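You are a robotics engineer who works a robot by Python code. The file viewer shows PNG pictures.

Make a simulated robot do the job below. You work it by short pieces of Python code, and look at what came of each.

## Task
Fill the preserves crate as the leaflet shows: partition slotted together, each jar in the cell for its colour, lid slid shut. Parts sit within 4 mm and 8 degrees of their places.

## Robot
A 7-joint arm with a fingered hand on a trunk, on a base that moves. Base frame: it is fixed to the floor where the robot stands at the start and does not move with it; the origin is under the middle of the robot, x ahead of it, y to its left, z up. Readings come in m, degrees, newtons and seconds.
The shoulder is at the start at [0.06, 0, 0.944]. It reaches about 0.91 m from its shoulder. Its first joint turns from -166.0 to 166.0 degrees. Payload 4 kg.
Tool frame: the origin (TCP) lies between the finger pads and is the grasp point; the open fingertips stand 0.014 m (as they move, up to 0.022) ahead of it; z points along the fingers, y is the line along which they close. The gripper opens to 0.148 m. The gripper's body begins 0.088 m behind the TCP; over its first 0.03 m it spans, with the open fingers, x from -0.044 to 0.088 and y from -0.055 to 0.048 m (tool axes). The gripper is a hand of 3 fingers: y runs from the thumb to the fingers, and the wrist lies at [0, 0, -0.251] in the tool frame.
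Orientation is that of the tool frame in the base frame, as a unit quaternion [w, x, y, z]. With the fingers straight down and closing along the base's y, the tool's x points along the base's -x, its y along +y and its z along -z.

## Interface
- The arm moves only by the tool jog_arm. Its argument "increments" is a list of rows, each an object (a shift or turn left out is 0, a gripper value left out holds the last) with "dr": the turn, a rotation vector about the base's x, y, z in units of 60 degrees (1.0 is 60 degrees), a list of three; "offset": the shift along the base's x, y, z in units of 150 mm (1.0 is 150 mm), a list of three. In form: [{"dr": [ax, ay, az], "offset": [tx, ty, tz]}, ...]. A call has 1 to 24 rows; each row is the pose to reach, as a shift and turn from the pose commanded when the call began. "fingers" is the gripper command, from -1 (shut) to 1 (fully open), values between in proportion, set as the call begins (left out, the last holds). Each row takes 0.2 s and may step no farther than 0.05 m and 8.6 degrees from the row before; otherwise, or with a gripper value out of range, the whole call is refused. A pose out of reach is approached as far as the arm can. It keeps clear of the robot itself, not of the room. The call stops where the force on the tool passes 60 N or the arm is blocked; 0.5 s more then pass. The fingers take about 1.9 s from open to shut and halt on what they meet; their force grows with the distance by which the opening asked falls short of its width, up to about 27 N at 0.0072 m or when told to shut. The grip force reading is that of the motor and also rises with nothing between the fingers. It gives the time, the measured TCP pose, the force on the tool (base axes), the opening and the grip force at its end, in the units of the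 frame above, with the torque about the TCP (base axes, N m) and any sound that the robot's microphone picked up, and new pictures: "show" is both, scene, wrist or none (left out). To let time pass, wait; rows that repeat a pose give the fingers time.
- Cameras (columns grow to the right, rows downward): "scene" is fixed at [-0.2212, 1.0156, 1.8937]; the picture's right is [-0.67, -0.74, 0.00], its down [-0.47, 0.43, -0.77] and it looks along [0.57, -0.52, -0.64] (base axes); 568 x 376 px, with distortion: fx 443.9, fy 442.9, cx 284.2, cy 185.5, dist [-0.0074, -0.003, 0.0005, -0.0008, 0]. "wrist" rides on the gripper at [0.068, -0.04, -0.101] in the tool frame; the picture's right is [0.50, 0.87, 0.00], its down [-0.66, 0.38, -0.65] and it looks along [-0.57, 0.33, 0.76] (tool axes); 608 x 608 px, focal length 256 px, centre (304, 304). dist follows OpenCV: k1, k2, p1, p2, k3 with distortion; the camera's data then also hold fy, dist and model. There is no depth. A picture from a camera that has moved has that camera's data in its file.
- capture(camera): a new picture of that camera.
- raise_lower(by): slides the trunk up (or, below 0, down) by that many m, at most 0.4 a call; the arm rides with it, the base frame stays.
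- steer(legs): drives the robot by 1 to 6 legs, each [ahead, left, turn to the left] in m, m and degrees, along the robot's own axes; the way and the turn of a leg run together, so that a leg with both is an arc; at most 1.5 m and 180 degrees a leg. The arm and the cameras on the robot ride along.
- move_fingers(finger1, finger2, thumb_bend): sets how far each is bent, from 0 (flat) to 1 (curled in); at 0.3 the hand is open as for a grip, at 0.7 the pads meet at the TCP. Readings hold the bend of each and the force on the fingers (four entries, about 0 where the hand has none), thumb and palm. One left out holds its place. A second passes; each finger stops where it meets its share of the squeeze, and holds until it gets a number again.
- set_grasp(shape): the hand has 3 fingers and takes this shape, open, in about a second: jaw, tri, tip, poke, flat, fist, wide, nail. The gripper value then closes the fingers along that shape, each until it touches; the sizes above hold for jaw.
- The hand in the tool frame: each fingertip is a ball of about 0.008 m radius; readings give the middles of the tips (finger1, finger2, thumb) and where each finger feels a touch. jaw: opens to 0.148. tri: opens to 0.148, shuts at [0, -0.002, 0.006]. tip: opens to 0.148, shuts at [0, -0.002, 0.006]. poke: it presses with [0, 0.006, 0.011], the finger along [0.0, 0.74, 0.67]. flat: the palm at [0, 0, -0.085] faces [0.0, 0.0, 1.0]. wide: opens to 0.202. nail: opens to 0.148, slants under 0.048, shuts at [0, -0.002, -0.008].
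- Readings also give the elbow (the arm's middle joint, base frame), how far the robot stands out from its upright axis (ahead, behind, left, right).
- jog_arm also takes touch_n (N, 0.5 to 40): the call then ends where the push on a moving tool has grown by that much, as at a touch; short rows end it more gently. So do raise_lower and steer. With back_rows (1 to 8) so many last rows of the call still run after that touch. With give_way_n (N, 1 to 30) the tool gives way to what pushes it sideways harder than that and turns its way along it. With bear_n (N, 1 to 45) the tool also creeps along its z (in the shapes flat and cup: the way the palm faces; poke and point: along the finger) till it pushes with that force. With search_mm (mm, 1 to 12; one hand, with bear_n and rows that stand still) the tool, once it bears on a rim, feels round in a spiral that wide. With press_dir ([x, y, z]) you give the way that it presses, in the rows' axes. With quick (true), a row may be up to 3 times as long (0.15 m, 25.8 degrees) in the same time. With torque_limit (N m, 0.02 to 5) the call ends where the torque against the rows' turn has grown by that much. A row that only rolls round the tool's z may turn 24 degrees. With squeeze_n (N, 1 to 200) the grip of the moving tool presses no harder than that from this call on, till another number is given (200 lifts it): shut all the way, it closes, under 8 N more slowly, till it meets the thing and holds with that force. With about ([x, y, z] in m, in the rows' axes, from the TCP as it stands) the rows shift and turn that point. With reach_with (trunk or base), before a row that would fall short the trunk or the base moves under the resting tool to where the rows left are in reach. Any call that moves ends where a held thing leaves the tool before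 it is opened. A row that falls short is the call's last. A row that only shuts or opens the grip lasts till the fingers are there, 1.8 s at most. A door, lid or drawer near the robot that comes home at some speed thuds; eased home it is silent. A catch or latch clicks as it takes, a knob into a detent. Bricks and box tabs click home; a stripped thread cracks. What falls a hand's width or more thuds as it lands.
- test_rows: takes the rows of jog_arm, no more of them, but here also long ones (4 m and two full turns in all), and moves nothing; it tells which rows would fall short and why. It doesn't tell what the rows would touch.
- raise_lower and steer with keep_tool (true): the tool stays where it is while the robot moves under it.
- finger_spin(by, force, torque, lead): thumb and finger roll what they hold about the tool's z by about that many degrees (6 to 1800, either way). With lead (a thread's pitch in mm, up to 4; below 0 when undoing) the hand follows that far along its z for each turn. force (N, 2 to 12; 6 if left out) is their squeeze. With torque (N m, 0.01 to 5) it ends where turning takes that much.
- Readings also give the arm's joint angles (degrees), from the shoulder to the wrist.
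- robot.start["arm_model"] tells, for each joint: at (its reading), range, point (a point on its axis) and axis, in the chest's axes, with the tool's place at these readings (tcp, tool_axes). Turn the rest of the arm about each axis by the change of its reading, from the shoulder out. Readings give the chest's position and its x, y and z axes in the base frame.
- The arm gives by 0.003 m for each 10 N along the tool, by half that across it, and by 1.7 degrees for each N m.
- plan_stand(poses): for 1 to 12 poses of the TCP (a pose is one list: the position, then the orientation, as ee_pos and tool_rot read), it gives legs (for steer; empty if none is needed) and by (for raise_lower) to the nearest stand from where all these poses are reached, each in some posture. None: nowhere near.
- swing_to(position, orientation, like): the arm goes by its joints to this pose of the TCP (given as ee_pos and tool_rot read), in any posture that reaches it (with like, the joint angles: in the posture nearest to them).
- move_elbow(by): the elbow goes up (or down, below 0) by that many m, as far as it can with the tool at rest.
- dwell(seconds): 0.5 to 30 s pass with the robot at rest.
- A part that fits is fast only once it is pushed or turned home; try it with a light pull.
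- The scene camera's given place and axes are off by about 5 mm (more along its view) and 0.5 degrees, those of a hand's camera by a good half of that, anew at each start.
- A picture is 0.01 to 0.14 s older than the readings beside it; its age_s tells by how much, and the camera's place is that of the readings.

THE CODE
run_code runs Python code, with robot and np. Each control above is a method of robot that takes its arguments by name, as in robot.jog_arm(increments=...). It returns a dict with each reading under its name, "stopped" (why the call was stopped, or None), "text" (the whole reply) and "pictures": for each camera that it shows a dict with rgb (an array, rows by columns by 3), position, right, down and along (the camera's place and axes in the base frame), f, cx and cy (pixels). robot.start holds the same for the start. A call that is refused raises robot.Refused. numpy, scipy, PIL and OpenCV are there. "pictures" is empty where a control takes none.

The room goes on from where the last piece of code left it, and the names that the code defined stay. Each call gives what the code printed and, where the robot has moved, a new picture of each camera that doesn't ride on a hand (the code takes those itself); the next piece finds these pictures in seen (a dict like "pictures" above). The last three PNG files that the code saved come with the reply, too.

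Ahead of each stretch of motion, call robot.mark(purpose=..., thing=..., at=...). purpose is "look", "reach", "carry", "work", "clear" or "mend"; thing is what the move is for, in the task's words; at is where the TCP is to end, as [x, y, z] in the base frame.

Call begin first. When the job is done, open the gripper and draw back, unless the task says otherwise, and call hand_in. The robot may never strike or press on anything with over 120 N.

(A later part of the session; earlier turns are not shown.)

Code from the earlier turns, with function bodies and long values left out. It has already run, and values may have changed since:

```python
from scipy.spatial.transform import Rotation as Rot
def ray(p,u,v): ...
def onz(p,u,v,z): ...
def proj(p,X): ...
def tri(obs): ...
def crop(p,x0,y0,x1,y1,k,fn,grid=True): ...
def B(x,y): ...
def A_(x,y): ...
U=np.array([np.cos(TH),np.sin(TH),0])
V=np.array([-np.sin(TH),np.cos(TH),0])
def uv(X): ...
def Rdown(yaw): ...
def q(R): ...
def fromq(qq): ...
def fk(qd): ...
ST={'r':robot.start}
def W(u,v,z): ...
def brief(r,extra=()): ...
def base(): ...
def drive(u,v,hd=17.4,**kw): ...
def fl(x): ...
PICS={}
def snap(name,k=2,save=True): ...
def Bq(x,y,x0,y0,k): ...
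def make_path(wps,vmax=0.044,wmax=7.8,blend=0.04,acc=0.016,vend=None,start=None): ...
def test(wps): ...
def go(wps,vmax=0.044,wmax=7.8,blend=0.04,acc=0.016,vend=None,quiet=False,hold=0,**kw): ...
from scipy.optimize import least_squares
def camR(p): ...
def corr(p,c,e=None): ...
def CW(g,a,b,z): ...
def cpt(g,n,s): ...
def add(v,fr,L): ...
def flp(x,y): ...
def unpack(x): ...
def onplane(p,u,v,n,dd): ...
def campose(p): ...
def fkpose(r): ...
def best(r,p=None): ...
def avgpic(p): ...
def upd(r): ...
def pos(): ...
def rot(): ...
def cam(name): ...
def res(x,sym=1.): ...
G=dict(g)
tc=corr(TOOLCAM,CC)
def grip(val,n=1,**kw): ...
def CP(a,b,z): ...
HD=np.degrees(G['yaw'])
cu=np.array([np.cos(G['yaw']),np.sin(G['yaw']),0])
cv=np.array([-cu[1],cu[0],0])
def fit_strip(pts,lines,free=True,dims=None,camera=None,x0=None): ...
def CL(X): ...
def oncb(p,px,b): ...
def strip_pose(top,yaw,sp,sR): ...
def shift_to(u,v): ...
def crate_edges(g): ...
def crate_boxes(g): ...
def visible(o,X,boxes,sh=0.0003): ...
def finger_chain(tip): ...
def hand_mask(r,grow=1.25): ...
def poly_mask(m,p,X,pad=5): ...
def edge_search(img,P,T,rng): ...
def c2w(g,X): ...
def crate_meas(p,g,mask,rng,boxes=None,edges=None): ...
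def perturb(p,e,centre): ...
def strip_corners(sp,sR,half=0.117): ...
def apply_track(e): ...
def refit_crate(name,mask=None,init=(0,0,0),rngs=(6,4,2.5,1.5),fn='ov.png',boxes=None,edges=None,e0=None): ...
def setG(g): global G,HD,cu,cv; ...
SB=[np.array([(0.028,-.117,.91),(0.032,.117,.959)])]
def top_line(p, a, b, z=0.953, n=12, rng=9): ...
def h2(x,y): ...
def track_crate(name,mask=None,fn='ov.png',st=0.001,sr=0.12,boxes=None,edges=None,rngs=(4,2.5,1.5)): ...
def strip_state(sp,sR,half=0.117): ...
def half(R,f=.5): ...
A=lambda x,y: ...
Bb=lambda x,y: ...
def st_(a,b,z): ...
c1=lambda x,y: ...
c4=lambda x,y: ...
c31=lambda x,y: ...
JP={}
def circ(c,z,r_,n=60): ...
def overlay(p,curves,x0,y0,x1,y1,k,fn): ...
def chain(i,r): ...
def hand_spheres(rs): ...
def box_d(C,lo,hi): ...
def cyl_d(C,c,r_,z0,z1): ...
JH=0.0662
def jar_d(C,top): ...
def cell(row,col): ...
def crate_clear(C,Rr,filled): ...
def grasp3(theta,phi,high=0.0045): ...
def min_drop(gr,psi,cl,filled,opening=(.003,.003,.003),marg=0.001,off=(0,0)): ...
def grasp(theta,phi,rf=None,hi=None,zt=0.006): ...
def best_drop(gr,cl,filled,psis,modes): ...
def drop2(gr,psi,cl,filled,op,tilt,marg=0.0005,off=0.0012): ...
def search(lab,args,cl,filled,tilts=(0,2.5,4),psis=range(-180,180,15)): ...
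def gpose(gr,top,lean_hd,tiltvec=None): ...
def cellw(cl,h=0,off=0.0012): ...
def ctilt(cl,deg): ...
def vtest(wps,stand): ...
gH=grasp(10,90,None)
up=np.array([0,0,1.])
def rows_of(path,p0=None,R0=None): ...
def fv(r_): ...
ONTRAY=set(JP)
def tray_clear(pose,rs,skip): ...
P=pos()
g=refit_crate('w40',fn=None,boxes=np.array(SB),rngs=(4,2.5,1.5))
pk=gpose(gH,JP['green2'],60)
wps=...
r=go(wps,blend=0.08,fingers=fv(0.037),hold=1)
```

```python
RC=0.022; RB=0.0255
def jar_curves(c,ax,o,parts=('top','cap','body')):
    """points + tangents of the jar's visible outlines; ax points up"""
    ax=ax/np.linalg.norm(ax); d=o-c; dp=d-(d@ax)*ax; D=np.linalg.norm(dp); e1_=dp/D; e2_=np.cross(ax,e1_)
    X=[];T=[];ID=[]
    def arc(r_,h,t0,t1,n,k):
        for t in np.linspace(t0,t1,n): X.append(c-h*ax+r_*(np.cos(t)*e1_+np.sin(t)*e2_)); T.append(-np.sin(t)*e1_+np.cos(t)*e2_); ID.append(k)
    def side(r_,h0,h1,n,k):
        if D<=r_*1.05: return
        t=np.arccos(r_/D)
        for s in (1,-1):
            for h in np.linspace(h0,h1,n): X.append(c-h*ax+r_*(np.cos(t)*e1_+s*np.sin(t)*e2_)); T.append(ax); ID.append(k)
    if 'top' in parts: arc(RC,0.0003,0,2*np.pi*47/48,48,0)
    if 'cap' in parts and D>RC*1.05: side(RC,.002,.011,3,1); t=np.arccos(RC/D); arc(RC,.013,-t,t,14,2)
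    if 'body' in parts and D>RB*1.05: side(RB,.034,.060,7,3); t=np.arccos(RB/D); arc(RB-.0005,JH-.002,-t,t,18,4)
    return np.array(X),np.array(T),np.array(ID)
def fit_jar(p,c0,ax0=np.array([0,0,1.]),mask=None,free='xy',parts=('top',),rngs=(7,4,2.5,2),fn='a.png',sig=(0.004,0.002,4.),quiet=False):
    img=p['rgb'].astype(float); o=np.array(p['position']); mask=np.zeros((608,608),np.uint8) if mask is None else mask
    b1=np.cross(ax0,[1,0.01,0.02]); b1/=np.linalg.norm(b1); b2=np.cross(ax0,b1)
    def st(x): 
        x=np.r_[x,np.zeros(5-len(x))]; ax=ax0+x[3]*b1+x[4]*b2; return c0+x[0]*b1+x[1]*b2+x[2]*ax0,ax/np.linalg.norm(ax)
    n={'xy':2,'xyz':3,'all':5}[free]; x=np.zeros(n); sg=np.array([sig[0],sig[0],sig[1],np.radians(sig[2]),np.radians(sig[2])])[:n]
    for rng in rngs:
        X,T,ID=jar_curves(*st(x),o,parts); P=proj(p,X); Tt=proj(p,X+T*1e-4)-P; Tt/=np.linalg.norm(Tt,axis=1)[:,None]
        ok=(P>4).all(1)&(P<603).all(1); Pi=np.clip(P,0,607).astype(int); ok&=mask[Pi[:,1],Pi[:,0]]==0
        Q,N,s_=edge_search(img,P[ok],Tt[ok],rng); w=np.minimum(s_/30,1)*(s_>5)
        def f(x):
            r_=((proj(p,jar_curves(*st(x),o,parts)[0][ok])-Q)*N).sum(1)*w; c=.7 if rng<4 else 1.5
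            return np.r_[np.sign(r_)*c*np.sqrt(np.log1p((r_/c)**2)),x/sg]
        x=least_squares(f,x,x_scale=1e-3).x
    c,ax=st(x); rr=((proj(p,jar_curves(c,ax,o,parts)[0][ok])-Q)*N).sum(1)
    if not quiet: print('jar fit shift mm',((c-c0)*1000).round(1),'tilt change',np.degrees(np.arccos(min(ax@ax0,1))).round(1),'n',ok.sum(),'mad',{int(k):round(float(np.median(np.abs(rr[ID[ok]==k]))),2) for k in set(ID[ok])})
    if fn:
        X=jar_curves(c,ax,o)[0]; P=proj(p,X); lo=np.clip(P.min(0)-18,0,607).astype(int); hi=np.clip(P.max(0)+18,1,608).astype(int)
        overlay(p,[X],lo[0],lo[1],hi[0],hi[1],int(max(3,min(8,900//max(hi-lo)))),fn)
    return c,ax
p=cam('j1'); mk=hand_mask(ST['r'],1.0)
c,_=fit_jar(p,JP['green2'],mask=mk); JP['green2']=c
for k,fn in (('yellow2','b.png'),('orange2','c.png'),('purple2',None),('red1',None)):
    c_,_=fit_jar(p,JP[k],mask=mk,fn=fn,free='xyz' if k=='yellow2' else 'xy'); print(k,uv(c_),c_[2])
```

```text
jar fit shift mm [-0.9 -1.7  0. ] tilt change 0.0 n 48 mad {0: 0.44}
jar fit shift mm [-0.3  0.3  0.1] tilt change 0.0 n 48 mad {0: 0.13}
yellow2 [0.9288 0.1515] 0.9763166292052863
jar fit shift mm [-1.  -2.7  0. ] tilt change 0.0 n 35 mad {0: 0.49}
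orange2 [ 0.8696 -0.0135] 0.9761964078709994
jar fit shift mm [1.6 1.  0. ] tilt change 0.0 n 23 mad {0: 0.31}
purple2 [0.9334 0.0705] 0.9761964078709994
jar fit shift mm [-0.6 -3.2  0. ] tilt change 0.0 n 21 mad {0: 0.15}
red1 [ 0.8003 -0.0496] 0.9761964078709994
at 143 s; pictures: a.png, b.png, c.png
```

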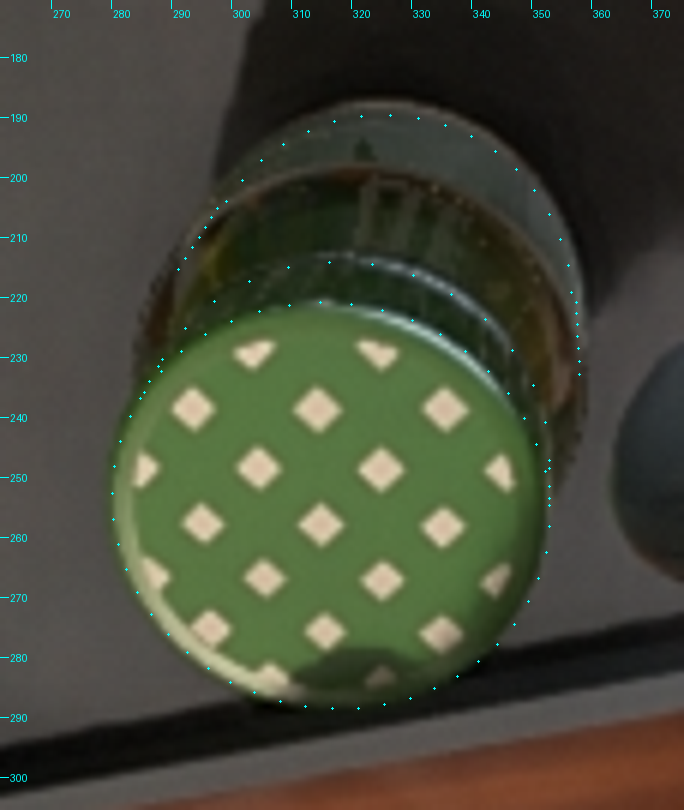

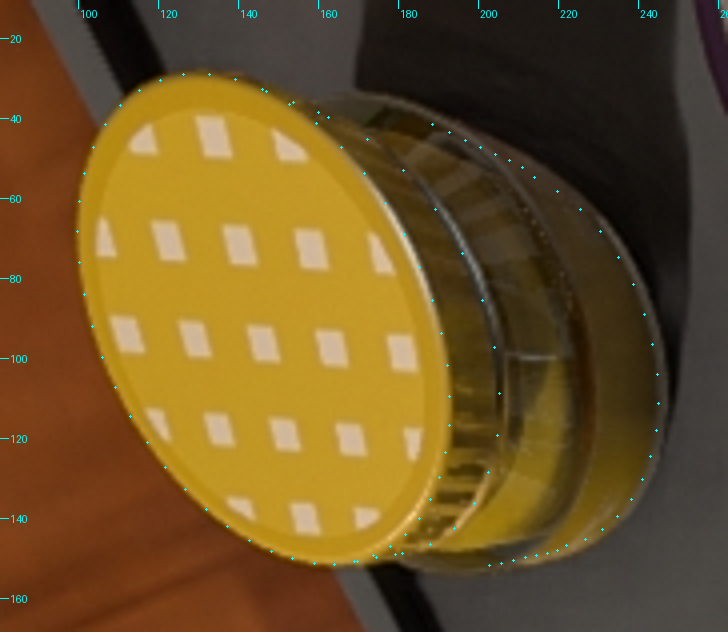

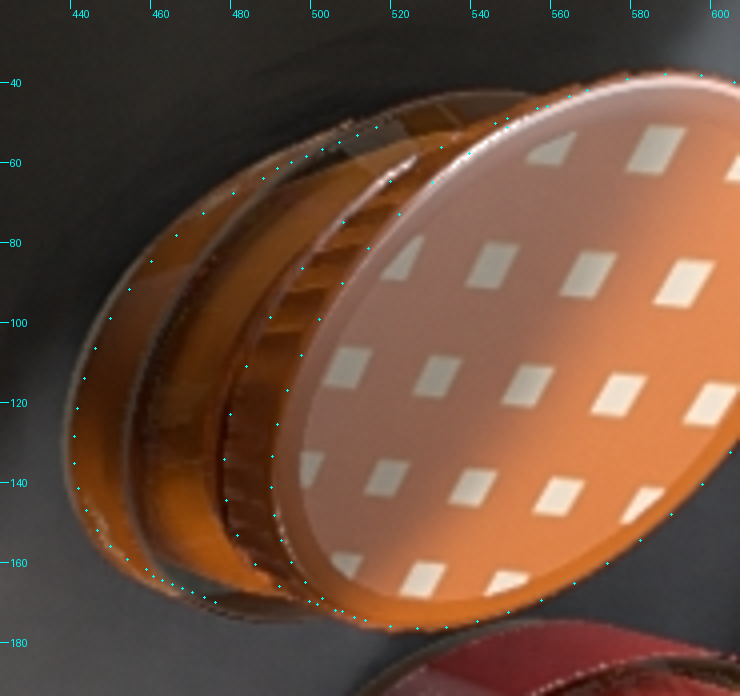

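```python
RB=0.0262
pk=gpose(gH,JP['green2'],60)
r=go([pk],vmax=0.014,acc=0.006); print(r['finger forces'])
if not r['stopped'] and max(r['finger forces'])<1:
    r=grip(-1,n=4,squeeze_n=10); print(r.get('touch'))
    snap('j2',save=False); t,R=ST['best']; jc0=R.inv().apply(JP['green2']-t); ja0=R.inv().apply(up); print(jc0,ja0)
    if r['grip_force']>6:
        robot.mark(purpose='carry',thing='green jar',at=fl(cellw((0,0))))
        r=go([(pos()+[0,0,0.09],None)],vmax=0.03,acc=0.008); print(r['fingertips'],r['finger forces'],r.get('touch'))
snap('j3')
def inhand(name,jc0,ja0,fn='a.png',**kw):
    p=dict(tc); p['rgb']=PICS[name]['rgb']
    c,ax=fit_jar(p,jc0,ja0,mask=hand_mask(PICS[name]['r'],0.95),free='all',parts=('top','cap','body'),fn=fn,**kw); print(c,ax); return c,ax
jc,ja=inhand('j3',jc0,ja0,rngs=(5,3,2,2))
```

```text
t 144.5 stop None pos [0.7661, 0.3398, 0.9733] uv [0.8327 0.0952] q [-0.085, 0.962, -0.259, 0.023] F [-0.3, 0.1, 0.0] T [0.02, 0.01, -0.02] gap 0.0598 grip 0.0 j [-31.1, 44.1, -28.1, 83.7, 32.0, 51.2, 129.3]
  err mm [ 0.7917 -0.0912 -0.8275]
[0.0, 0.1, 0.1, 0.1, 0.0, 0.0]
t 146.5 stop None pos [0.7662, 0.34, 0.9733] uv [0.8328 0.0953] q [-0.085, 0.962, -0.26, 0.023] F [-0.6, 0.4, -0.2] T [0.01, 0.01, 0.02] gap 0.0406 grip 9.8 j [-31.1, 44.2, -28.2, 83.6, 32.0, 51.2, 129.3]
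[[0.0233, 0.0137, 0.0042], [-0.0231, 0.0131, 0.0071], [-0.0002, -0.0279, 0.0062]] [0.6, 0.6, 0.59] [7.8, 8.3, 0.0, 0.1, 8.2, 0.1]
[[0.019, 0.0101, 0.0052], [-0.0172, 0.01, 0.0061], [-0.0007, -0.0224, 0.0049]]
[-0.0011 -0.0009 -0.0027] [-0.0015 -0.1747 -0.9846]
t 148.3 stop None pos [0.7653, 0.3404, 1.0645] uv [0.8321 0.096 ] q [-0.085, 0.962, -0.26, 0.023] F [0.8, -0.1, -2.3] T [0.02, 0.01, 0.01] gap 0.0409 grip 10.3 j [-32.6, 37.9, -31.3, 77.6, 27.7, 62.6, 133.8]
  err mm [-1.0168  0.5271  1.8362]
[[0.0242, 0.0125, 0.005], [-0.0232, 0.0127, 0.0048], [-0.0002, -0.0279, 0.0062]] [8.6, 8.2, 0.0, 0.0, 9.2, 0.0] [[0.0192, 0.01, 0.0058], [-0.0183, 0.0102, 0.0066], [-0.0003, -0.0223, 0.0047]]
jar fit shift mm [ 0.8 -0.   1.1] tilt change 1.8 n 68 mad {0: 0.21, 1: 0.21, 2: 0.11, 3: 0.66, 4: 0.43}
[-0.0003 -0.0009 -0.0016] [ 0.0126 -0.1472 -0.989 ]
at 148 s; pictures: scene, j3.png, a.png
```

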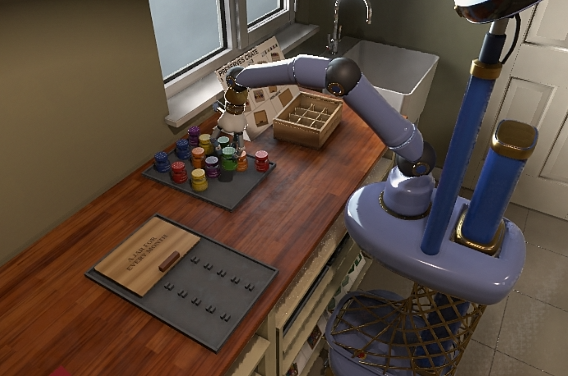

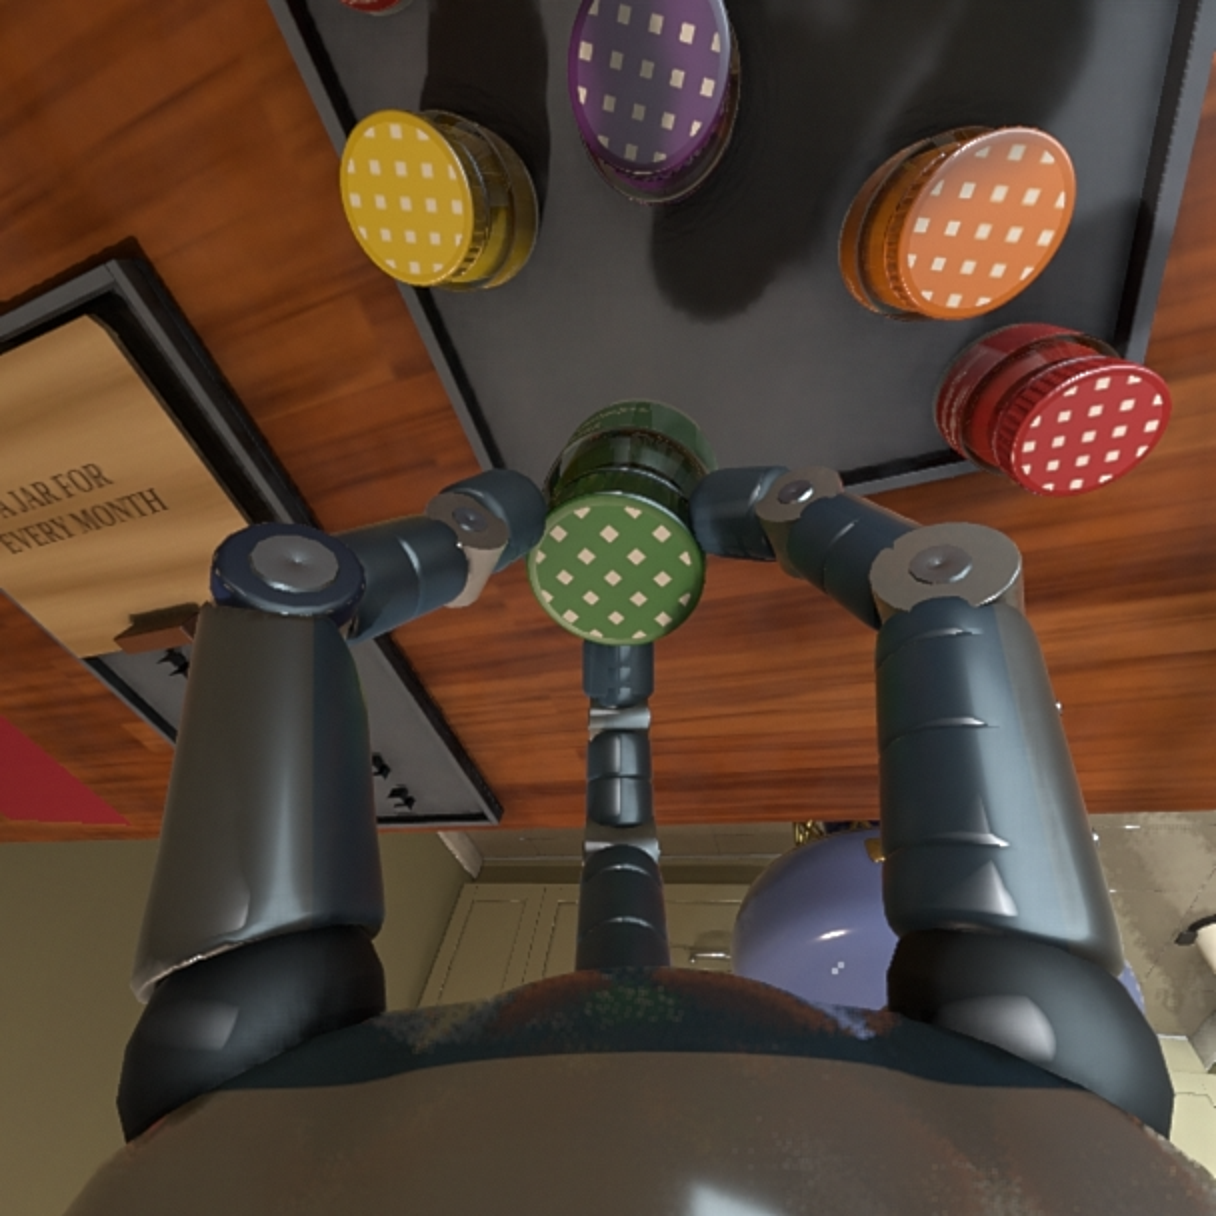

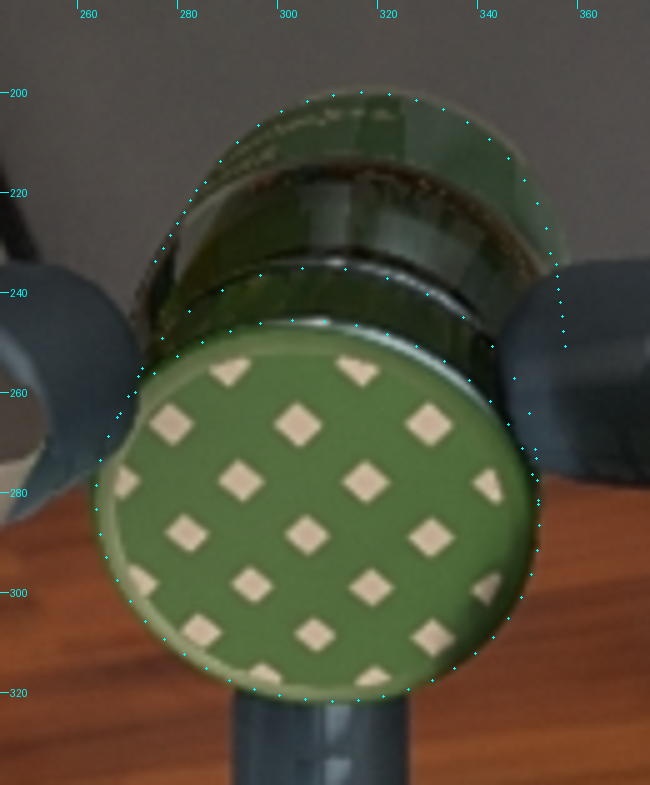

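```python
def body_resid(p,c,ax,mask):
    X,T,ID=jar_curves(c,ax,np.array(p['position']),('body',)); P=proj(p,X); Tt=proj(p,X+T*1e-4)-P; Tt/=np.linalg.norm(Tt,axis=1)[:,None]
    ok=(P>4).all(1)&(P<603).all(1); Pi=np.clip(P,0,607).astype(int); ok&=mask[Pi[:,1],Pi[:,0]]==0
    Q,N,s_=edge_search(p['rgb'].astype(float),P[ok],Tt[ok],3)
    rad=X[ok]-c; rad-=np.outer(rad@ax,ax); rad/=np.linalg.norm(rad,axis=1)[:,None]
    dP=((proj(p,X[ok]+rad*.001)-P[ok])*N).sum(1); d=((Q-P[ok])*N).sum(1)/dP
    print('   side',d[ID[ok]==3].round(1),'\n   bottom',d[ID[ok]==4].round(1))
for nm_,ks in (('j1',['green2','yellow2','orange2']),('j3',['yellow2','orange2','red1','purple2'])):
    p=cam(nm_); mk=hand_mask(p['r'],1.0)
    for k in ks:
        c_,_=fit_jar(p,JP[k],mask=mk,fn=None,quiet=True); print(nm_,k,uv(c_)); body_resid(p,c_,up,mk)
        if nm_=='j3': JP[k]=c_
p=dict(tc); p['rgb']=PICS['j3']['rgb']; body_resid(p,jc,ja,hand_mask(PICS['j3']['r'],.95))
```

```text
j1 green2 [0.8321 0.0966]
   side [ 1.1  1.2 -0.6 -0.6 -0.9 -1.3 -1.7  0.2 -1.  -1.1 -1.2  0.1  0.1  0.2] 
   bottom [ 0.7  0.5  0.4  0.4  0.4  0.5  0.7  0.8  0.8  0.9  1.   1.1  1.1  1.1
  1.   1.   1.1 -0.4]
j1 yellow2 [0.9288 0.1516]
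   side [ 0.5  0.5  0.4  0.8  0.9  0.9  0.8 -0.7 -0.8  0.2  0.4  0.4  0.4  0.3] 
   bottom [0.7 0.3 0.2 0.3 0.5 0.5 0.6 0.6 0.9 1.1 1.  1.  1.1 1.1 1.  0.9 0.9 1.1]
j1 orange2 [ 0.8696 -0.0135]
   side [-0.5 -0.4 -0.6  0.7  0.7  0.7  0.6  0.4  1.   1.   1.   1.   1.   0.9] 
   bottom [ 1.3  1.1  1.   1.   1.2  1.2  1.2 -0.  -0.  -0.1  0.   0.  -0.   0.1
  0.5 -0.1  0.8  1. ]
j3 yellow2 [0.9294 0.1517]
   side [ 0.6  0.6  0.7  0.8  0.8  0.8  0.8 -0.9 -1.  -1.1  0.3  0.3  0.3  0.3] 
   bottom [ 0.7  0.4  0.2  0.   0.2  0.4 -0.8 -0.7  0.6  0.7  0.9  0.9  1.   1.
  0.9  0.8  0.9  1.2]
j3 orange2 [ 0.8705 -0.0129]
   side [ 0.4  0.5 -0.8  0.5  0.6  0.6  0.7  0.4  0.5  0.8  0.8  0.8  0.8  0.8] 
   bottom [ 1.2  0.9  0.7  0.7  0.7  0.7 -0.2 -0.3 -0.3 -0.3 -0.3 -0.3  0.3  0.4
  0.3  0.3  0.7  1.1]
j3 red1 [ 0.801  -0.0491]
   side [-0.7 -0.9  0.7  0.8  1.   1.   0.8 -0.9 -0.7  0.5  0.5  0.5  0.5  0.4] 
   bottom [ 0.8  0.3  0.3  0.6  0.6  0.8  0.8  0.8 -0.4 -0.9 -1.7 -1.4 -1.2 -0.9
 -0.6 -0.2 -1.2  0.8]
j3 purple2 [0.934  0.0706]
   side [ 0.7  0.7  0.7  0.7  0.7  0.6  0.6 -0.5 -0.4 -0.4 -0.5 -0.5 -0.5 -0.5] 
   bottom [-0.1 -0.5 -0.8 -0.1 -0.2 -0.3 -0.4 -0.5 -0.6 -0.6 -0.5 -0.3 -0.1  0.1
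  0.3  0.6  1.2  1.1]
   side [-0.7  0.5  0.4  0.4 -0.7 -0.  -0.1 -0.8  0.6] 
   bottom [ 1.1 -1.3 -0.7 -0.7  0.6  0.5  0.4  0.1  0.1 -0.1 -0.3 -0.2 -0.2 -0.2
 -0.   0.   0.2  0.3]
at 148 s; pictures: none, as the robot has not moved
```

```python
RB=0.0268
def jar_curves(c,ax,o,parts=('top','cap','body')):
    ax=ax/np.linalg.norm(ax); d=o-c; dp=d-(d@ax)*ax; D=np.linalg.norm(dp); e1_=dp/D; e2_=np.cross(ax,e1_)
    X=[];T=[];ID=[]
    def arc(r_,h,t0,t1,n,k):
        for t in np.linspace(t0,t1,n): X.append(c-h*ax+r_*(np.cos(t)*e1_+np.sin(t)*e2_)); T.append(-np.sin(t)*e1_+np.cos(t)*e2_); ID.append(k)
    def side(r_,h0,h1,n,k):
        t=np.arccos(min(r_/D,1))
        for s in (1,-1):
            for h in np.linspace(h0,h1,n): X.append(c-h*ax+r_*(np.cos(t)*e1_+s*np.sin(t)*e2_)); T.append(ax); ID.append(k)
    if 'top' in parts: arc(RC,0.0003,0,2*np.pi*47/48,48,0)
    if 'cap' in parts: side(RC,.002,.011,3,1); t=np.arccos(min(RC/D,1)); arc(RC,.013,-t,t,14,2)
    if 'body' in parts: side(RB,.032,.060,8,3); t=np.arccos(min(RB/D,1)); arc(RB-.0003,JH-.002,-t,t,18,4)
    return np.array(X),np.array(T),np.array(ID)
jc,ja=inhand('j3',jc0,ja0,rngs=(4,3,2,2),fn='a.png')
def jar_pose(bottom,axis,Rnom,jc,ja):
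    """tool pose near Rnom that puts the held jar's base centre at bottom with the given axis"""
    a=Rnom.apply(ja); v=np.cross(a,axis); R=Rot.from_rotvec(v/max(np.linalg.norm(v),1e-9)*np.arcsin(np.linalg.norm(v)))*Rnom
    return np.array(bottom)-R.apply(jc-JH*ja),R
def inward(cl): return -np.array([np.sign(cell(*cl)[0])*(cl[0]!=1),np.sign(cell(*cl)[1])*(cl[1] in (0,3))])
def jar_state(jc,ja,cl):
    t,R=ST['best']; top=CL(t+R.apply(jc)); bot=CL(t+R.apply(jc-JH*ja)); c_=cell(*cl)
    print('  jar top off mm',((top[:2]-c_)*1000).round(1),'bottom off',((bot[:2]-c_)*1000).round(1),'above floor',round((bot[2]-G['Zf'])*1000,1)); return top,bot
def jp(cl,off,zb,Rnom,tilt=0):
    n_=inward(cl); ax=up+np.radians(tilt)*(n_[0]*cu+n_[1]*cv); ax/=np.linalg.norm(ax); a,b=cell(*cl)+off*n_
    return jar_pose(CP(a,b,zb),ax,Rnom,jc,ja)
def jar_mask(r):
    m=hand_mask(r,1.0); b1=np.cross(ja,[1,0,0]); b1/=np.linalg.norm(b1); b2=np.cross(ja,b1); t=np.linspace(0,6.28,24)
    X=np.concatenate([jc-h*ja+r_*(np.outer(np.cos(t),b1)+np.outer(np.sin(t),b2)) for h,r_ in ((0,RC),(.028,RB),(JH,RB))]); return poly_mask(m,tc,X,4)
def part_edges():
    E=list(crate_edges(G)); z=G['Zf']+.0428; p_=.0598
    for a in (-p_/2,p_/2):
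        for k in range(4):
            for s in (-.002,.002): E.append(np.array([(a+s,(k-2)*p_+.007,z),(a+s,(k-1)*p_-.007,z)]))
    for b in (-p_,0,p_):
        for s in (-.002,.002): E.append(np.array([(-.083,b+s,z),(.083,b+s,z)]))
    return E
FILLED=[]
def occl():
    return np.array(SB+[np.array([np.r_[cell(*k)-.027,.91],np.r_[cell(*k)+.027,.983]]) for k in FILLED])
SB=[np.array([(a-.002,-.117,.91),(a+.002,.117,.9572)]) for a in (-.0299,.0299)]+[np.array([(-.087,b-.002,.91),(.087,b+.002,.9572)]) for b in (-.0598,0,.0598)]
cl=(0,0); Rn=gpose(gH,[0,0,0],HD+45)[1]
Th=jp(cl,0.004,1.008,Rn,2.5)
wps=[(Th[0]+0.06*cv+0.012*up-0.01*cu,Th[1]),Th]; print(test(wps+[jp(cl,0,.915,Rn,2.5)]))
r=go(wps,blend=0.05,vmax=0.04,acc=0.012,hold=1)
snap('j4',save=False)
jc,ja=inhand('j4',jc,ja,rngs=(2.5,2),fn='b.png',sig=(.001,.001,1.5))
e,pp=track_crate('j4',jar_mask(ST['r']),boxes=occl(),edges=part_edges()); apply_track(e); jar_state(jc,ja,cl)
```

```text
jar fit shift mm [0.7 0.  1.2] tilt change 1.7 n 69 mad {0: 0.19, 1: 0.37, 2: 0.23, 3: 0.36, 4: 0.27}
[-0.0004 -0.0008 -0.0014] [ 0.0214 -0.1568 -0.9874]
every row is in reach
fingertips at the last pose, as now bent (base frame): [[0.903, -0.046, 0.972], [0.86, -0.028, 0.97], [0.897, 0.0, 0.979]]
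t 151.4 stop None pos [0.8824, -0.031, 1.0715] uv [ 0.8328 -0.2935] q [-0.102, 0.973, -0.202, 0.035] F [-0.1, -0.6, -1.4] T [0.03, 0.01, 0.01] gap 0.0407 grip 10.0 j [13.3, 47.9, -30.5, 58.5, 35.1, 77.3, 88.3]
  err mm [-0.0981  0.7524 -1.0628]
jar fit shift mm [-0.  -0.6 -0.2] tilt change 0.6 n 70 mad {0: 0.2, 1: 0.97, 2: 0.35, 3: 0.52, 4: 0.29}
[-0.0004 -0.0014 -0.0017] [ 0.011  -0.1602 -0.987 ]
j4 hand is off from reading by (a,b,z) mm [0.75 0.4  0.68] deg [ 0.07 -0.12  0.25] n 422 res {0: -0.5, 1: -0.1, 7: -1.3, 10: -0.5, 11: 0.6, 12: 0.2, 13: -0.6, 14: -0.2, 16: 0.2, 17: 0.9, 22: 0.4, 23: -0.1, 24: 0.4, 25: 0.1, 26: 0.5, 27: 0.2, 28: 0.9, 29: 0.2, 32: 0.1, 33: 0.3, 34: -0.4, 35: -0.2, 36: -0.1, 37: 0.2}
  jar top off mm [-5.6 -5.3] bottom off [-2.2 -3.5] above floor 93.2
at 151 s; pictures: scene, a.png, b.png, ov.png
```

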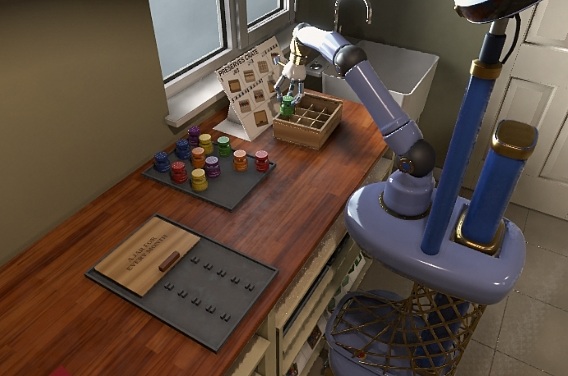

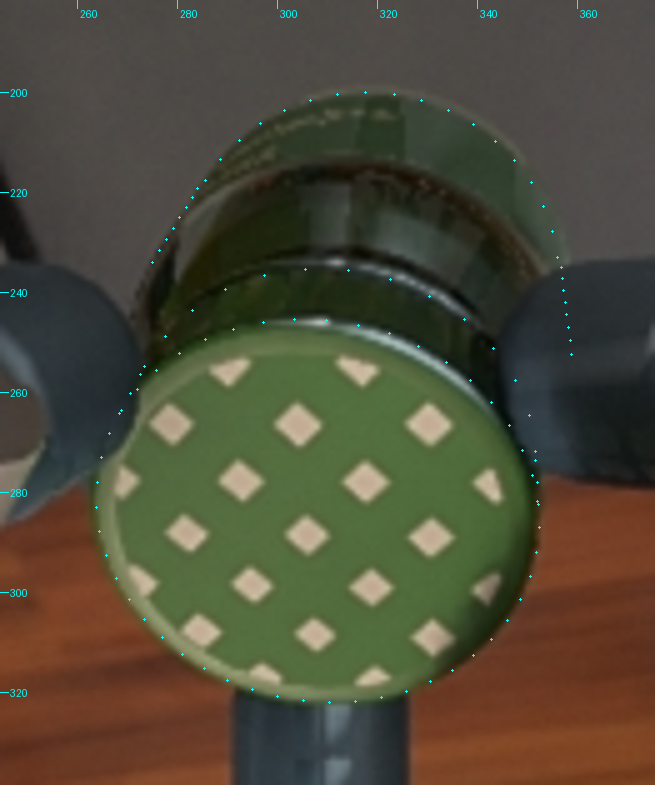

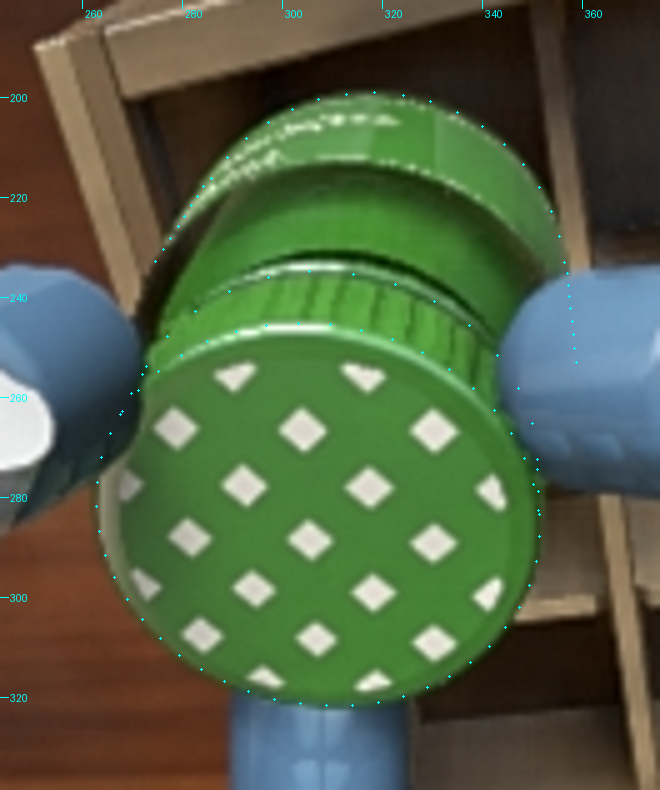

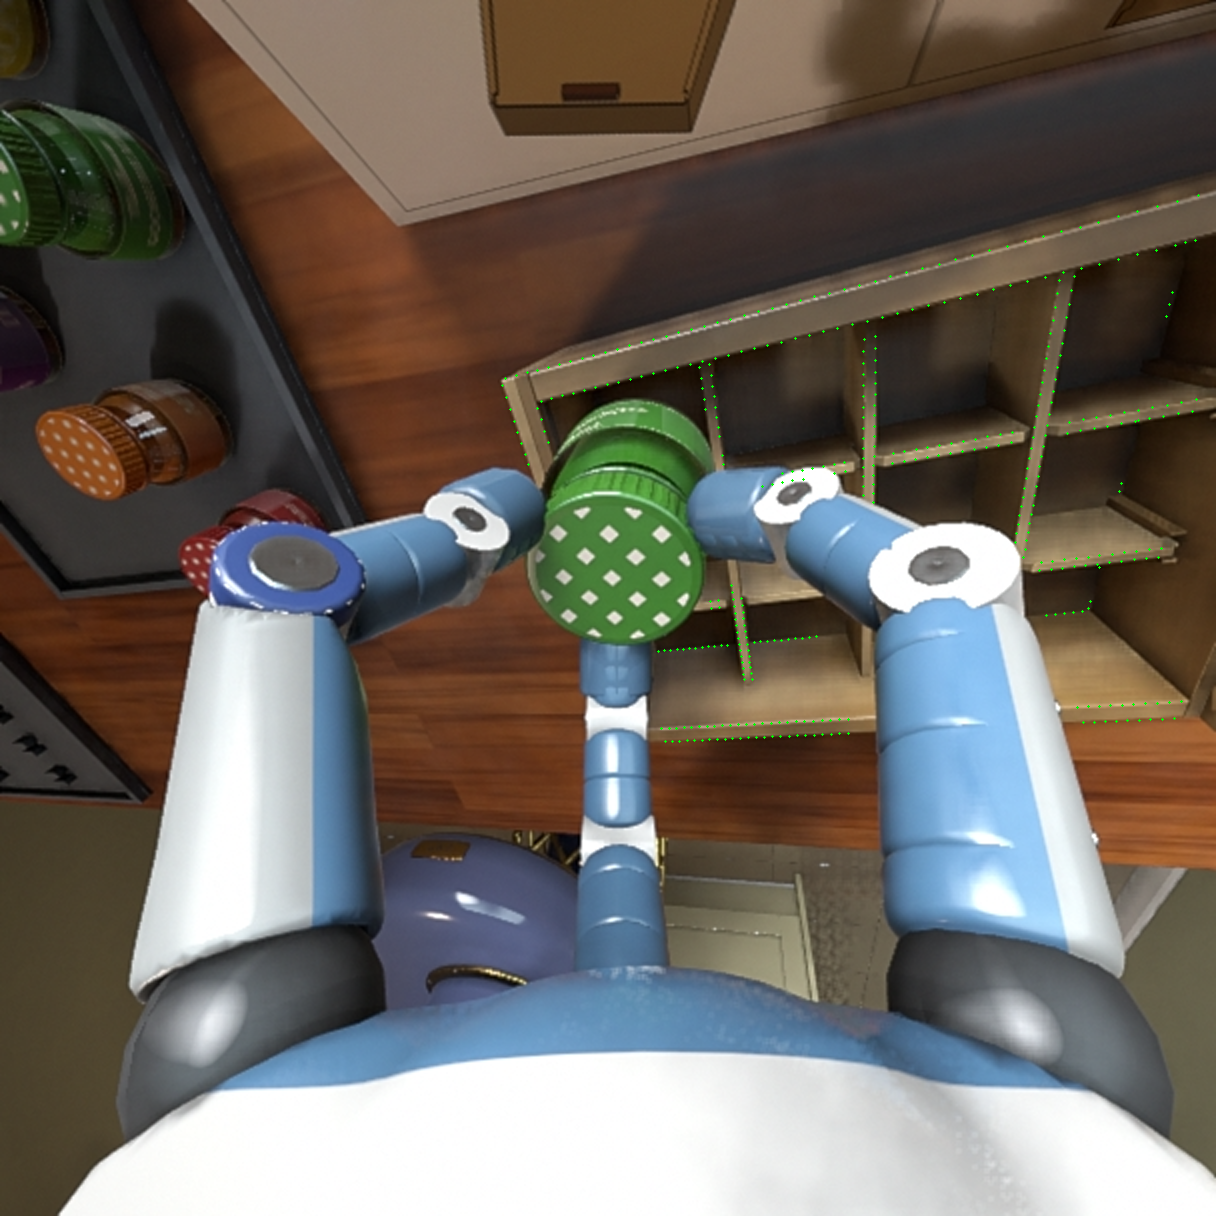

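```python
Rn=rot()
r=go([jp(cl,0.003,0.994,Rn,2.5),jp(cl,-0.0005,0.966,Rn,2.5),jp(cl,-0.0005,0.914,Rn,2.5)],vmax=0.005,acc=0.005,blend=0.004,touch_n=3)
print(r['finger forces'],r.get('touch'))
snap('j5')
e,pp=track_crate('j5',jar_mask(ST['r']),fn=None,boxes=occl(),edges=part_edges()); apply_track(e); jar_state(jc,ja,cl)
```

```text
t 155.7 stop None pos [0.8854, -0.0279, 0.9791] uv [ 0.8365 -0.2914] q [-0.105, 0.974, -0.198, 0.027] F [0.2, 0.3, 0.9] T [0.02, -0.03, 0.03] gap 0.0408 grip 10.3 j [13.8, 53.8, -27.6, 64.1, 37.5, 67.4, 84.0]
  err mm [ 0.0802 -1.7824  0.4946]
[7.8, 7.6, 0.1, 0.1, 10.8, 0.0] [[0.0192, 0.0099, 0.0062], [-0.0199, 0.0101, 0.0063], [0.0007, -0.0257, 0.0039]]
j5 hand is off from reading by (a,b,z) mm [ 1.19  1.5  -0.05] deg [ 0.12 -0.03  0.21] n 310 res {0: -0.4, 1: 0.1, 10: -0.7, 11: 0.1, 12: -0.0, 13: -1.2, 14: -0.0, 18: 0.5, 19: 1.2, 20: 0.6, 21: 0.9, 22: 0.7, 23: 0.1, 26: 0.9, 27: 0.5, 28: 0.8, 30: 0.9, 32: -0.1, 33: 0.1, 34: -0.7, 35: -1.1, 36: 0.2, 37: 0.2}
  jar top off mm [-1.8 -2.6] bottom off [0.9 0.3] above floor -0.3
at 156 s; pictures: scene, j5.png
```

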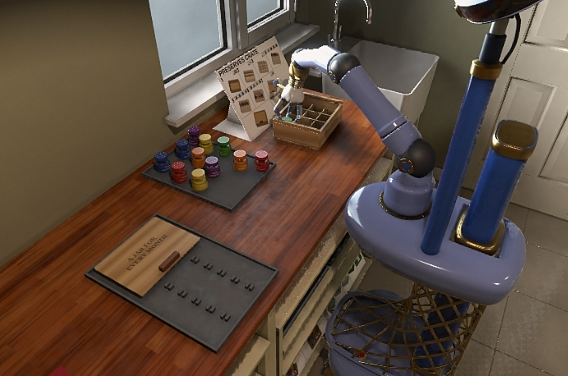

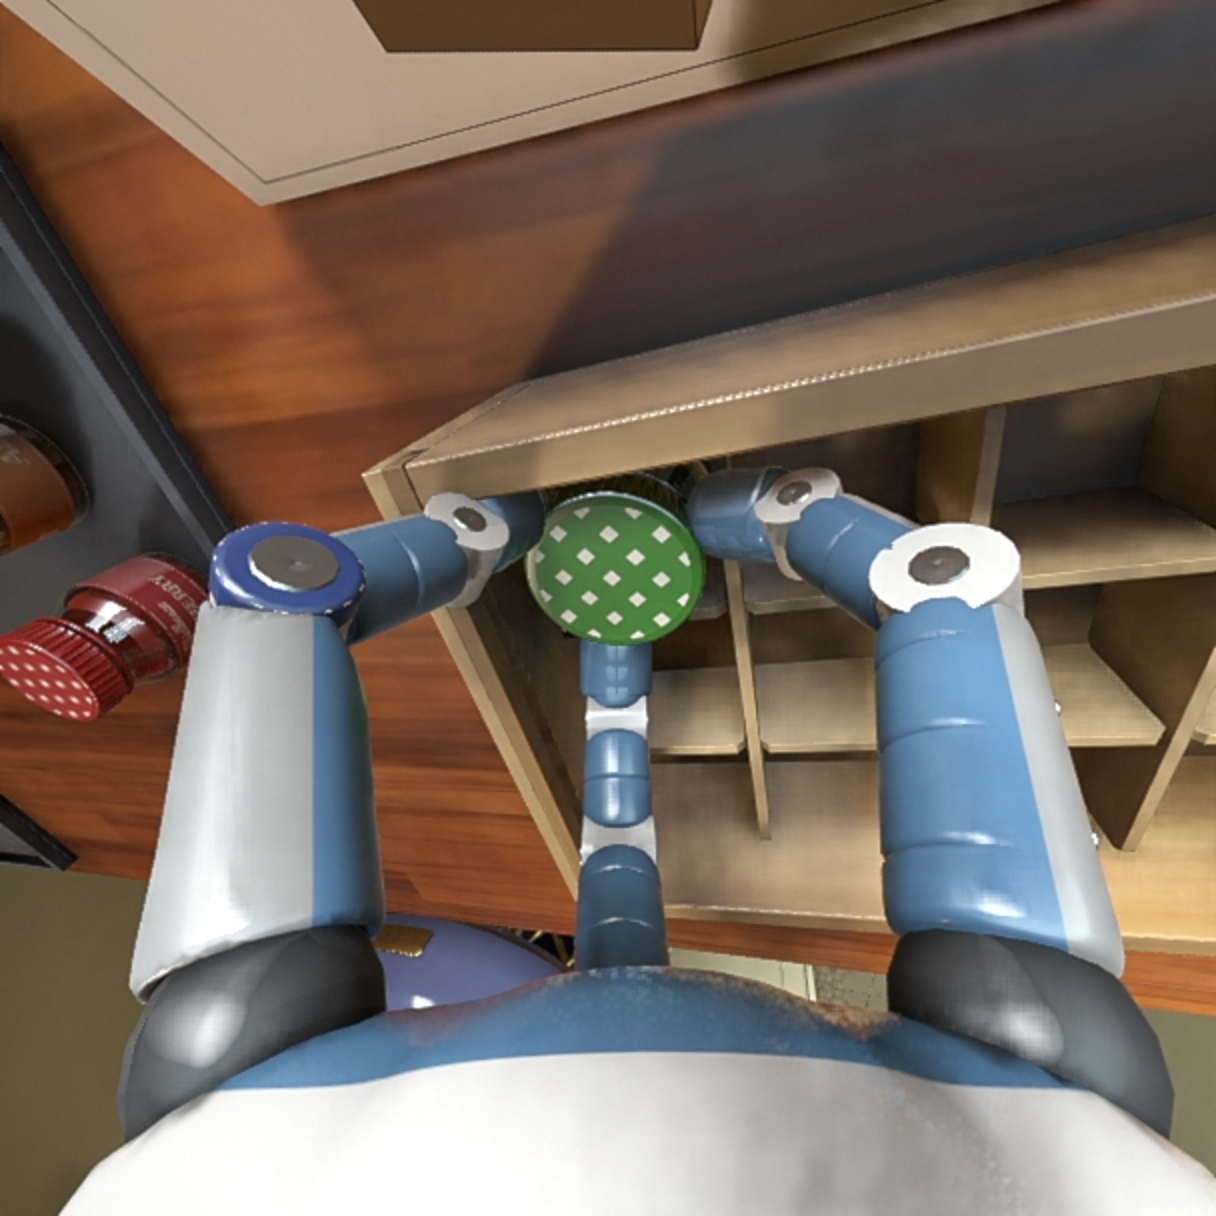

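```python
upd(ST['r'])
RB_=0.0266
def jar_d(C,top): return np.minimum(cyl_d(C,top,.022,top[2]-.03,top[2]),cyl_d(C,top,.0266,top[2]-JH,top[2]-.028))
print('back-right with neighbour'); search('S10hi',(10,90),(0,3),[(0,2)],tilts=(2.5,),psis=[-50,-45,-40])
print('back 2nd between'); search('S8',(8,-90),(0,1),[(0,0),(0,2)],tilts=(0,),psis=[-5,0,5])
print('back 3rd T45'); search('T45',(45,180,.009),(0,2),[(0,0)],tilts=(0,),psis=range(-60,31,15))
for th in (43,45,47,49):
    gT=grasp(th,180,.009); pk=gpose(gT,JP['purple1'],17.4)
    print(th,gT[0],gT[2],tray_clear(pk,[.016,.016,.058],'purple1'),test([(pos()+.09*up,rot()),(pk[0]+0.05*up-0.1*U,pk[1]),(pk[0]+0.035*up-0.005*U,pk[1]),pk]).split('fingertips')[0])
```

```text
back-right with neighbour
   S10hi tilt 2.5 [(13, -45, 'th'), (15, -45, 'all'), (16, -40, 'all'), (16, -50, 'fi'), (17, -50, 'all')]
back 2nd between
   S8 tilt 0 [(0, 0, 'all'), (0, 0, 'th'), (4, 0, 'fi'), (7, -5, 'th'), (7, 5, 'th')]
back 3rd T45
   T45 tilt 0 [(0, 0, 'all'), (0, 0, 'th'), (0, -15, 'all'), (0, -15, 'th'), (0, 15, 'all')]
43 [-0.0041 -0.0225 -0.0039] [0.009, 0.009, np.float64(0.05010496390904933)] {} every row is in reach

45 [-0.0042 -0.0225 -0.0043] [0.009, 0.009, np.float64(0.050144163898062984)] {} every row is in reach

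47 [-0.0044 -0.0226 -0.0046] [0.009, 0.009, np.float64(0.05018330715460601)] {} every row is in reach

49 [-0.0045 -0.0226 -0.0049] [0.009, 0.009, np.float64(0.050222203634234464)] {} every row is in reach
at 156 s; pictures: scene
```

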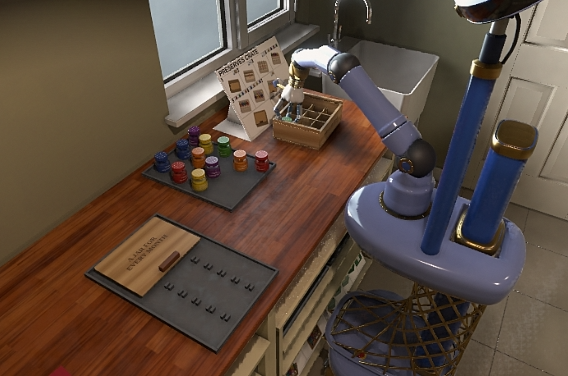

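```python
import inspect
print(pos(), rot().as_quat(), FILLED, ONTRAY)
```

```text
[ 0.8853 -0.0281  0.9786] [ 0.9741 -0.1981  0.0265 -0.1056] [] {'yellow1', 'green2', 'purple1', 'red1', 'orange1', 'yellow2', 'green1', 'blue2', 'purple2', 'red2', 'blue1', 'orange2'}
at 156 s; pictures: none, as the robot has not moved
```

```python
gS=grasp(8,-90); print(gS)
pk=gpose(gS,JP['red1'],HD); print(pk[0],tray_clear(pk,[0.037]*3,'red1'))
p0=pos().copy()
robot.mark(purpose='clear',thing='green jar',at=[float(a) for a in p0+[0,0,0.06]])
r=upd(robot.move_fingers(finger1=0.56,finger2=0.56)); print(r['fingertips'],r['finger forces'],r['force'])
r=go([(p0+[0,0,0.06],None)],vmax=.02,acc=.006,vend=.012)
print(r['finger forces'])
FILLED.append((0,0)); ONTRAY.discard('green2')
snap('w50')
```

```text
(array([-0.001 , -0.    ,  0.0004]), Rotation.from_matrix(array([[-0.    ,  0.9903,  0.1392],
                            [ 1.    ,  0.    ,  0.    ],
                            [-0.    ,  0.1392, -0.9903]])), [np.float64(0.02773470437456074), np.float64(0.02773470437456074), np.float64(0.02773470437456074)])
[0.7781 0.1924 0.9766] {}
[[0.0287, 0.0154, 0.0052], [-0.029, 0.0165, 0.0043], [-0.0004, -0.0296, 0.0059]] [0.0, 0.0, 0.0, 0.1, 1.8, 0.0] [-1.2, -0.3, 2.2]
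t 158.1 stop None pos [0.8853, -0.0279, 1.0392] uv [ 0.8364 -0.2914] q [-0.105, 0.974, -0.199, 0.028] F [-0.2, 0.5, -0.5] T [0.0, 0.01, 0.01] gap 0.0388 grip 0.1 j [13.9, 50.2, -28.7, 59.8, 35.5, 74.5, 87.1]
  err mm [ 0.1193 -0.0857  0.3217]
[0.0, 0.0, 0.0, 0.0, 0.0, 0.0]
at 158 s; pictures: scene, w50.png
```

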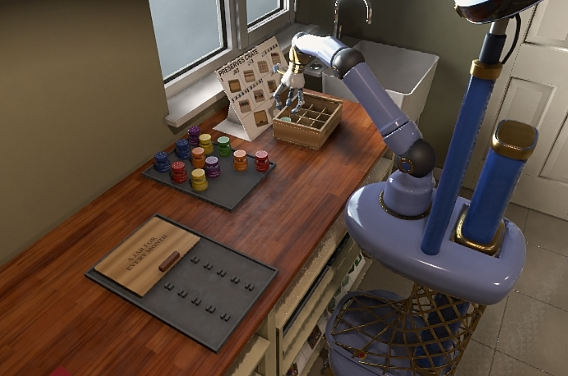

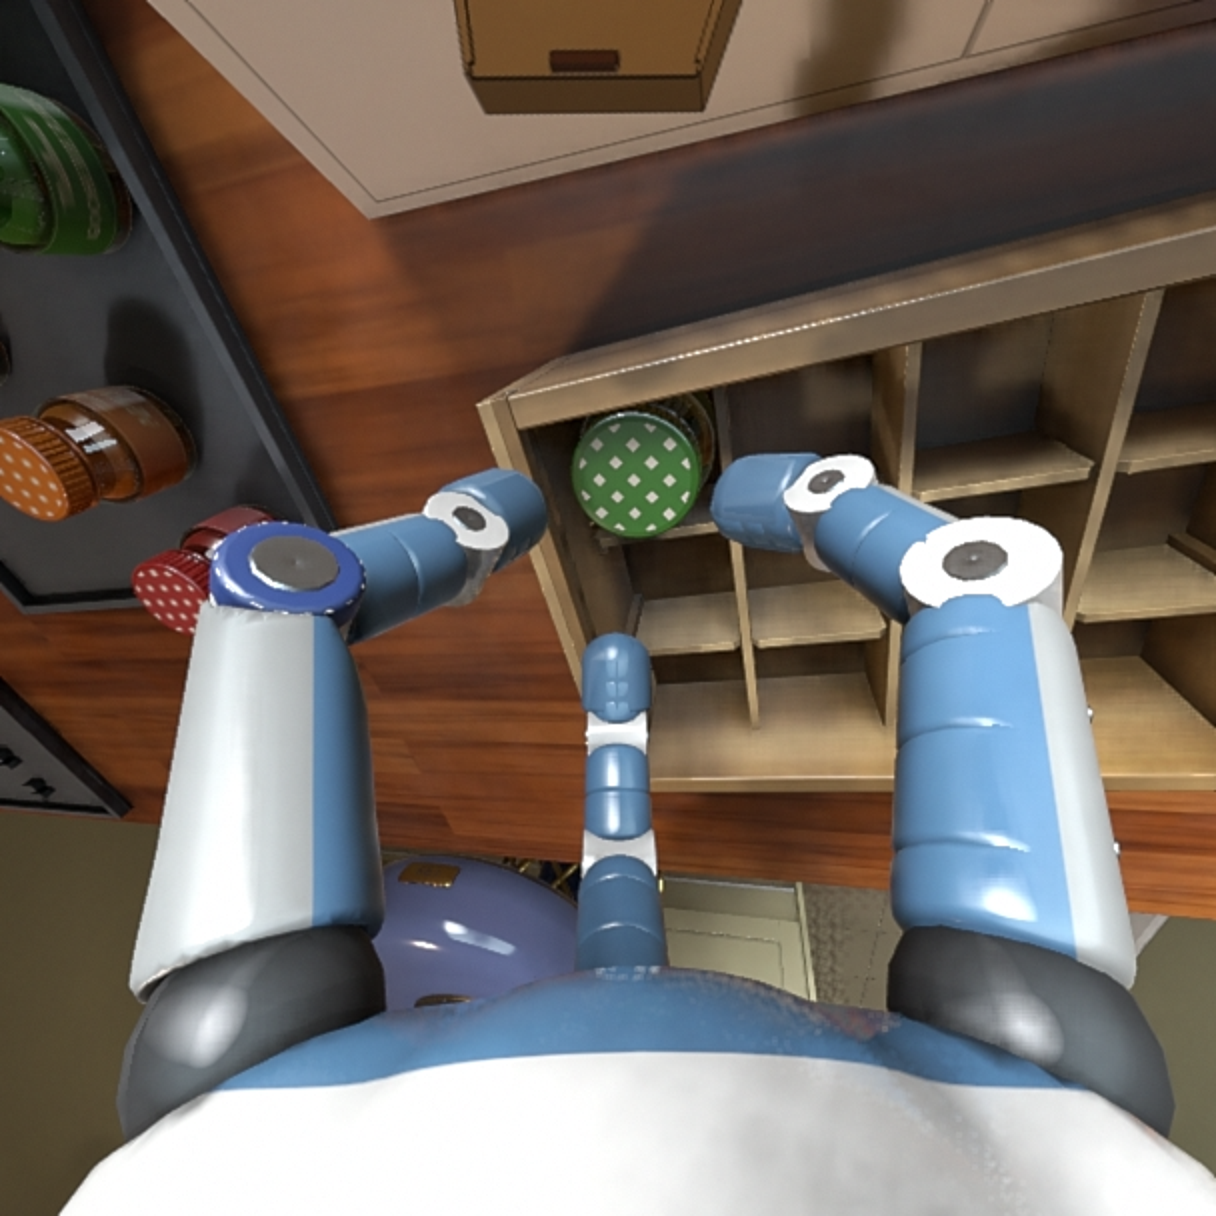

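```python
def hover(k,gr,hd,h=0.035,via=(),**kw):
    pk=gpose(gr,JP[k],hd)
    robot.mark(purpose='reach',thing=k[:-1]+' jar',at=[float(a) for a in pk[0]])
    return go(list(via)+[(pk[0]+[0,0,h],pk[1])],hold=1,**kw)
pk=gpose(gS,JP['red1'],HD)
print(test([(pk[0]+[0,0,.035],pk[1]),pk]).split('fingertips')[0])
r=hover('red1',gS,HD,via=[(pk[0]+[0,0,.075],pk[1])],fingers=fv(0.037))
snap('w51')
c,_=fit_jar(cam('w51'),JP['red1'],mask=hand_mask(ST['r'],1.0))
```

```text
every row is in reach

t 162.9 stop None pos [0.7786, 0.1926, 1.01] uv [ 0.8006 -0.049 ] q [0.04, 0.563, 0.824, 0.054] F [0.1, 1.4, -0.1] T [0.03, 0.02, 0.03] gap 0.0596 grip 0.0 j [-5.5, 30.9, -7.0, 94.3, 5.3, 47.3, -7.8]
  err mm [ 0.5861 -0.578  -1.4321]
jar fit shift mm [1.4 1.7 0. ] tilt change 0.0 n 48 mad {0: 0.63}
at 163 s; pictures: scene, w51.png, a.png
```

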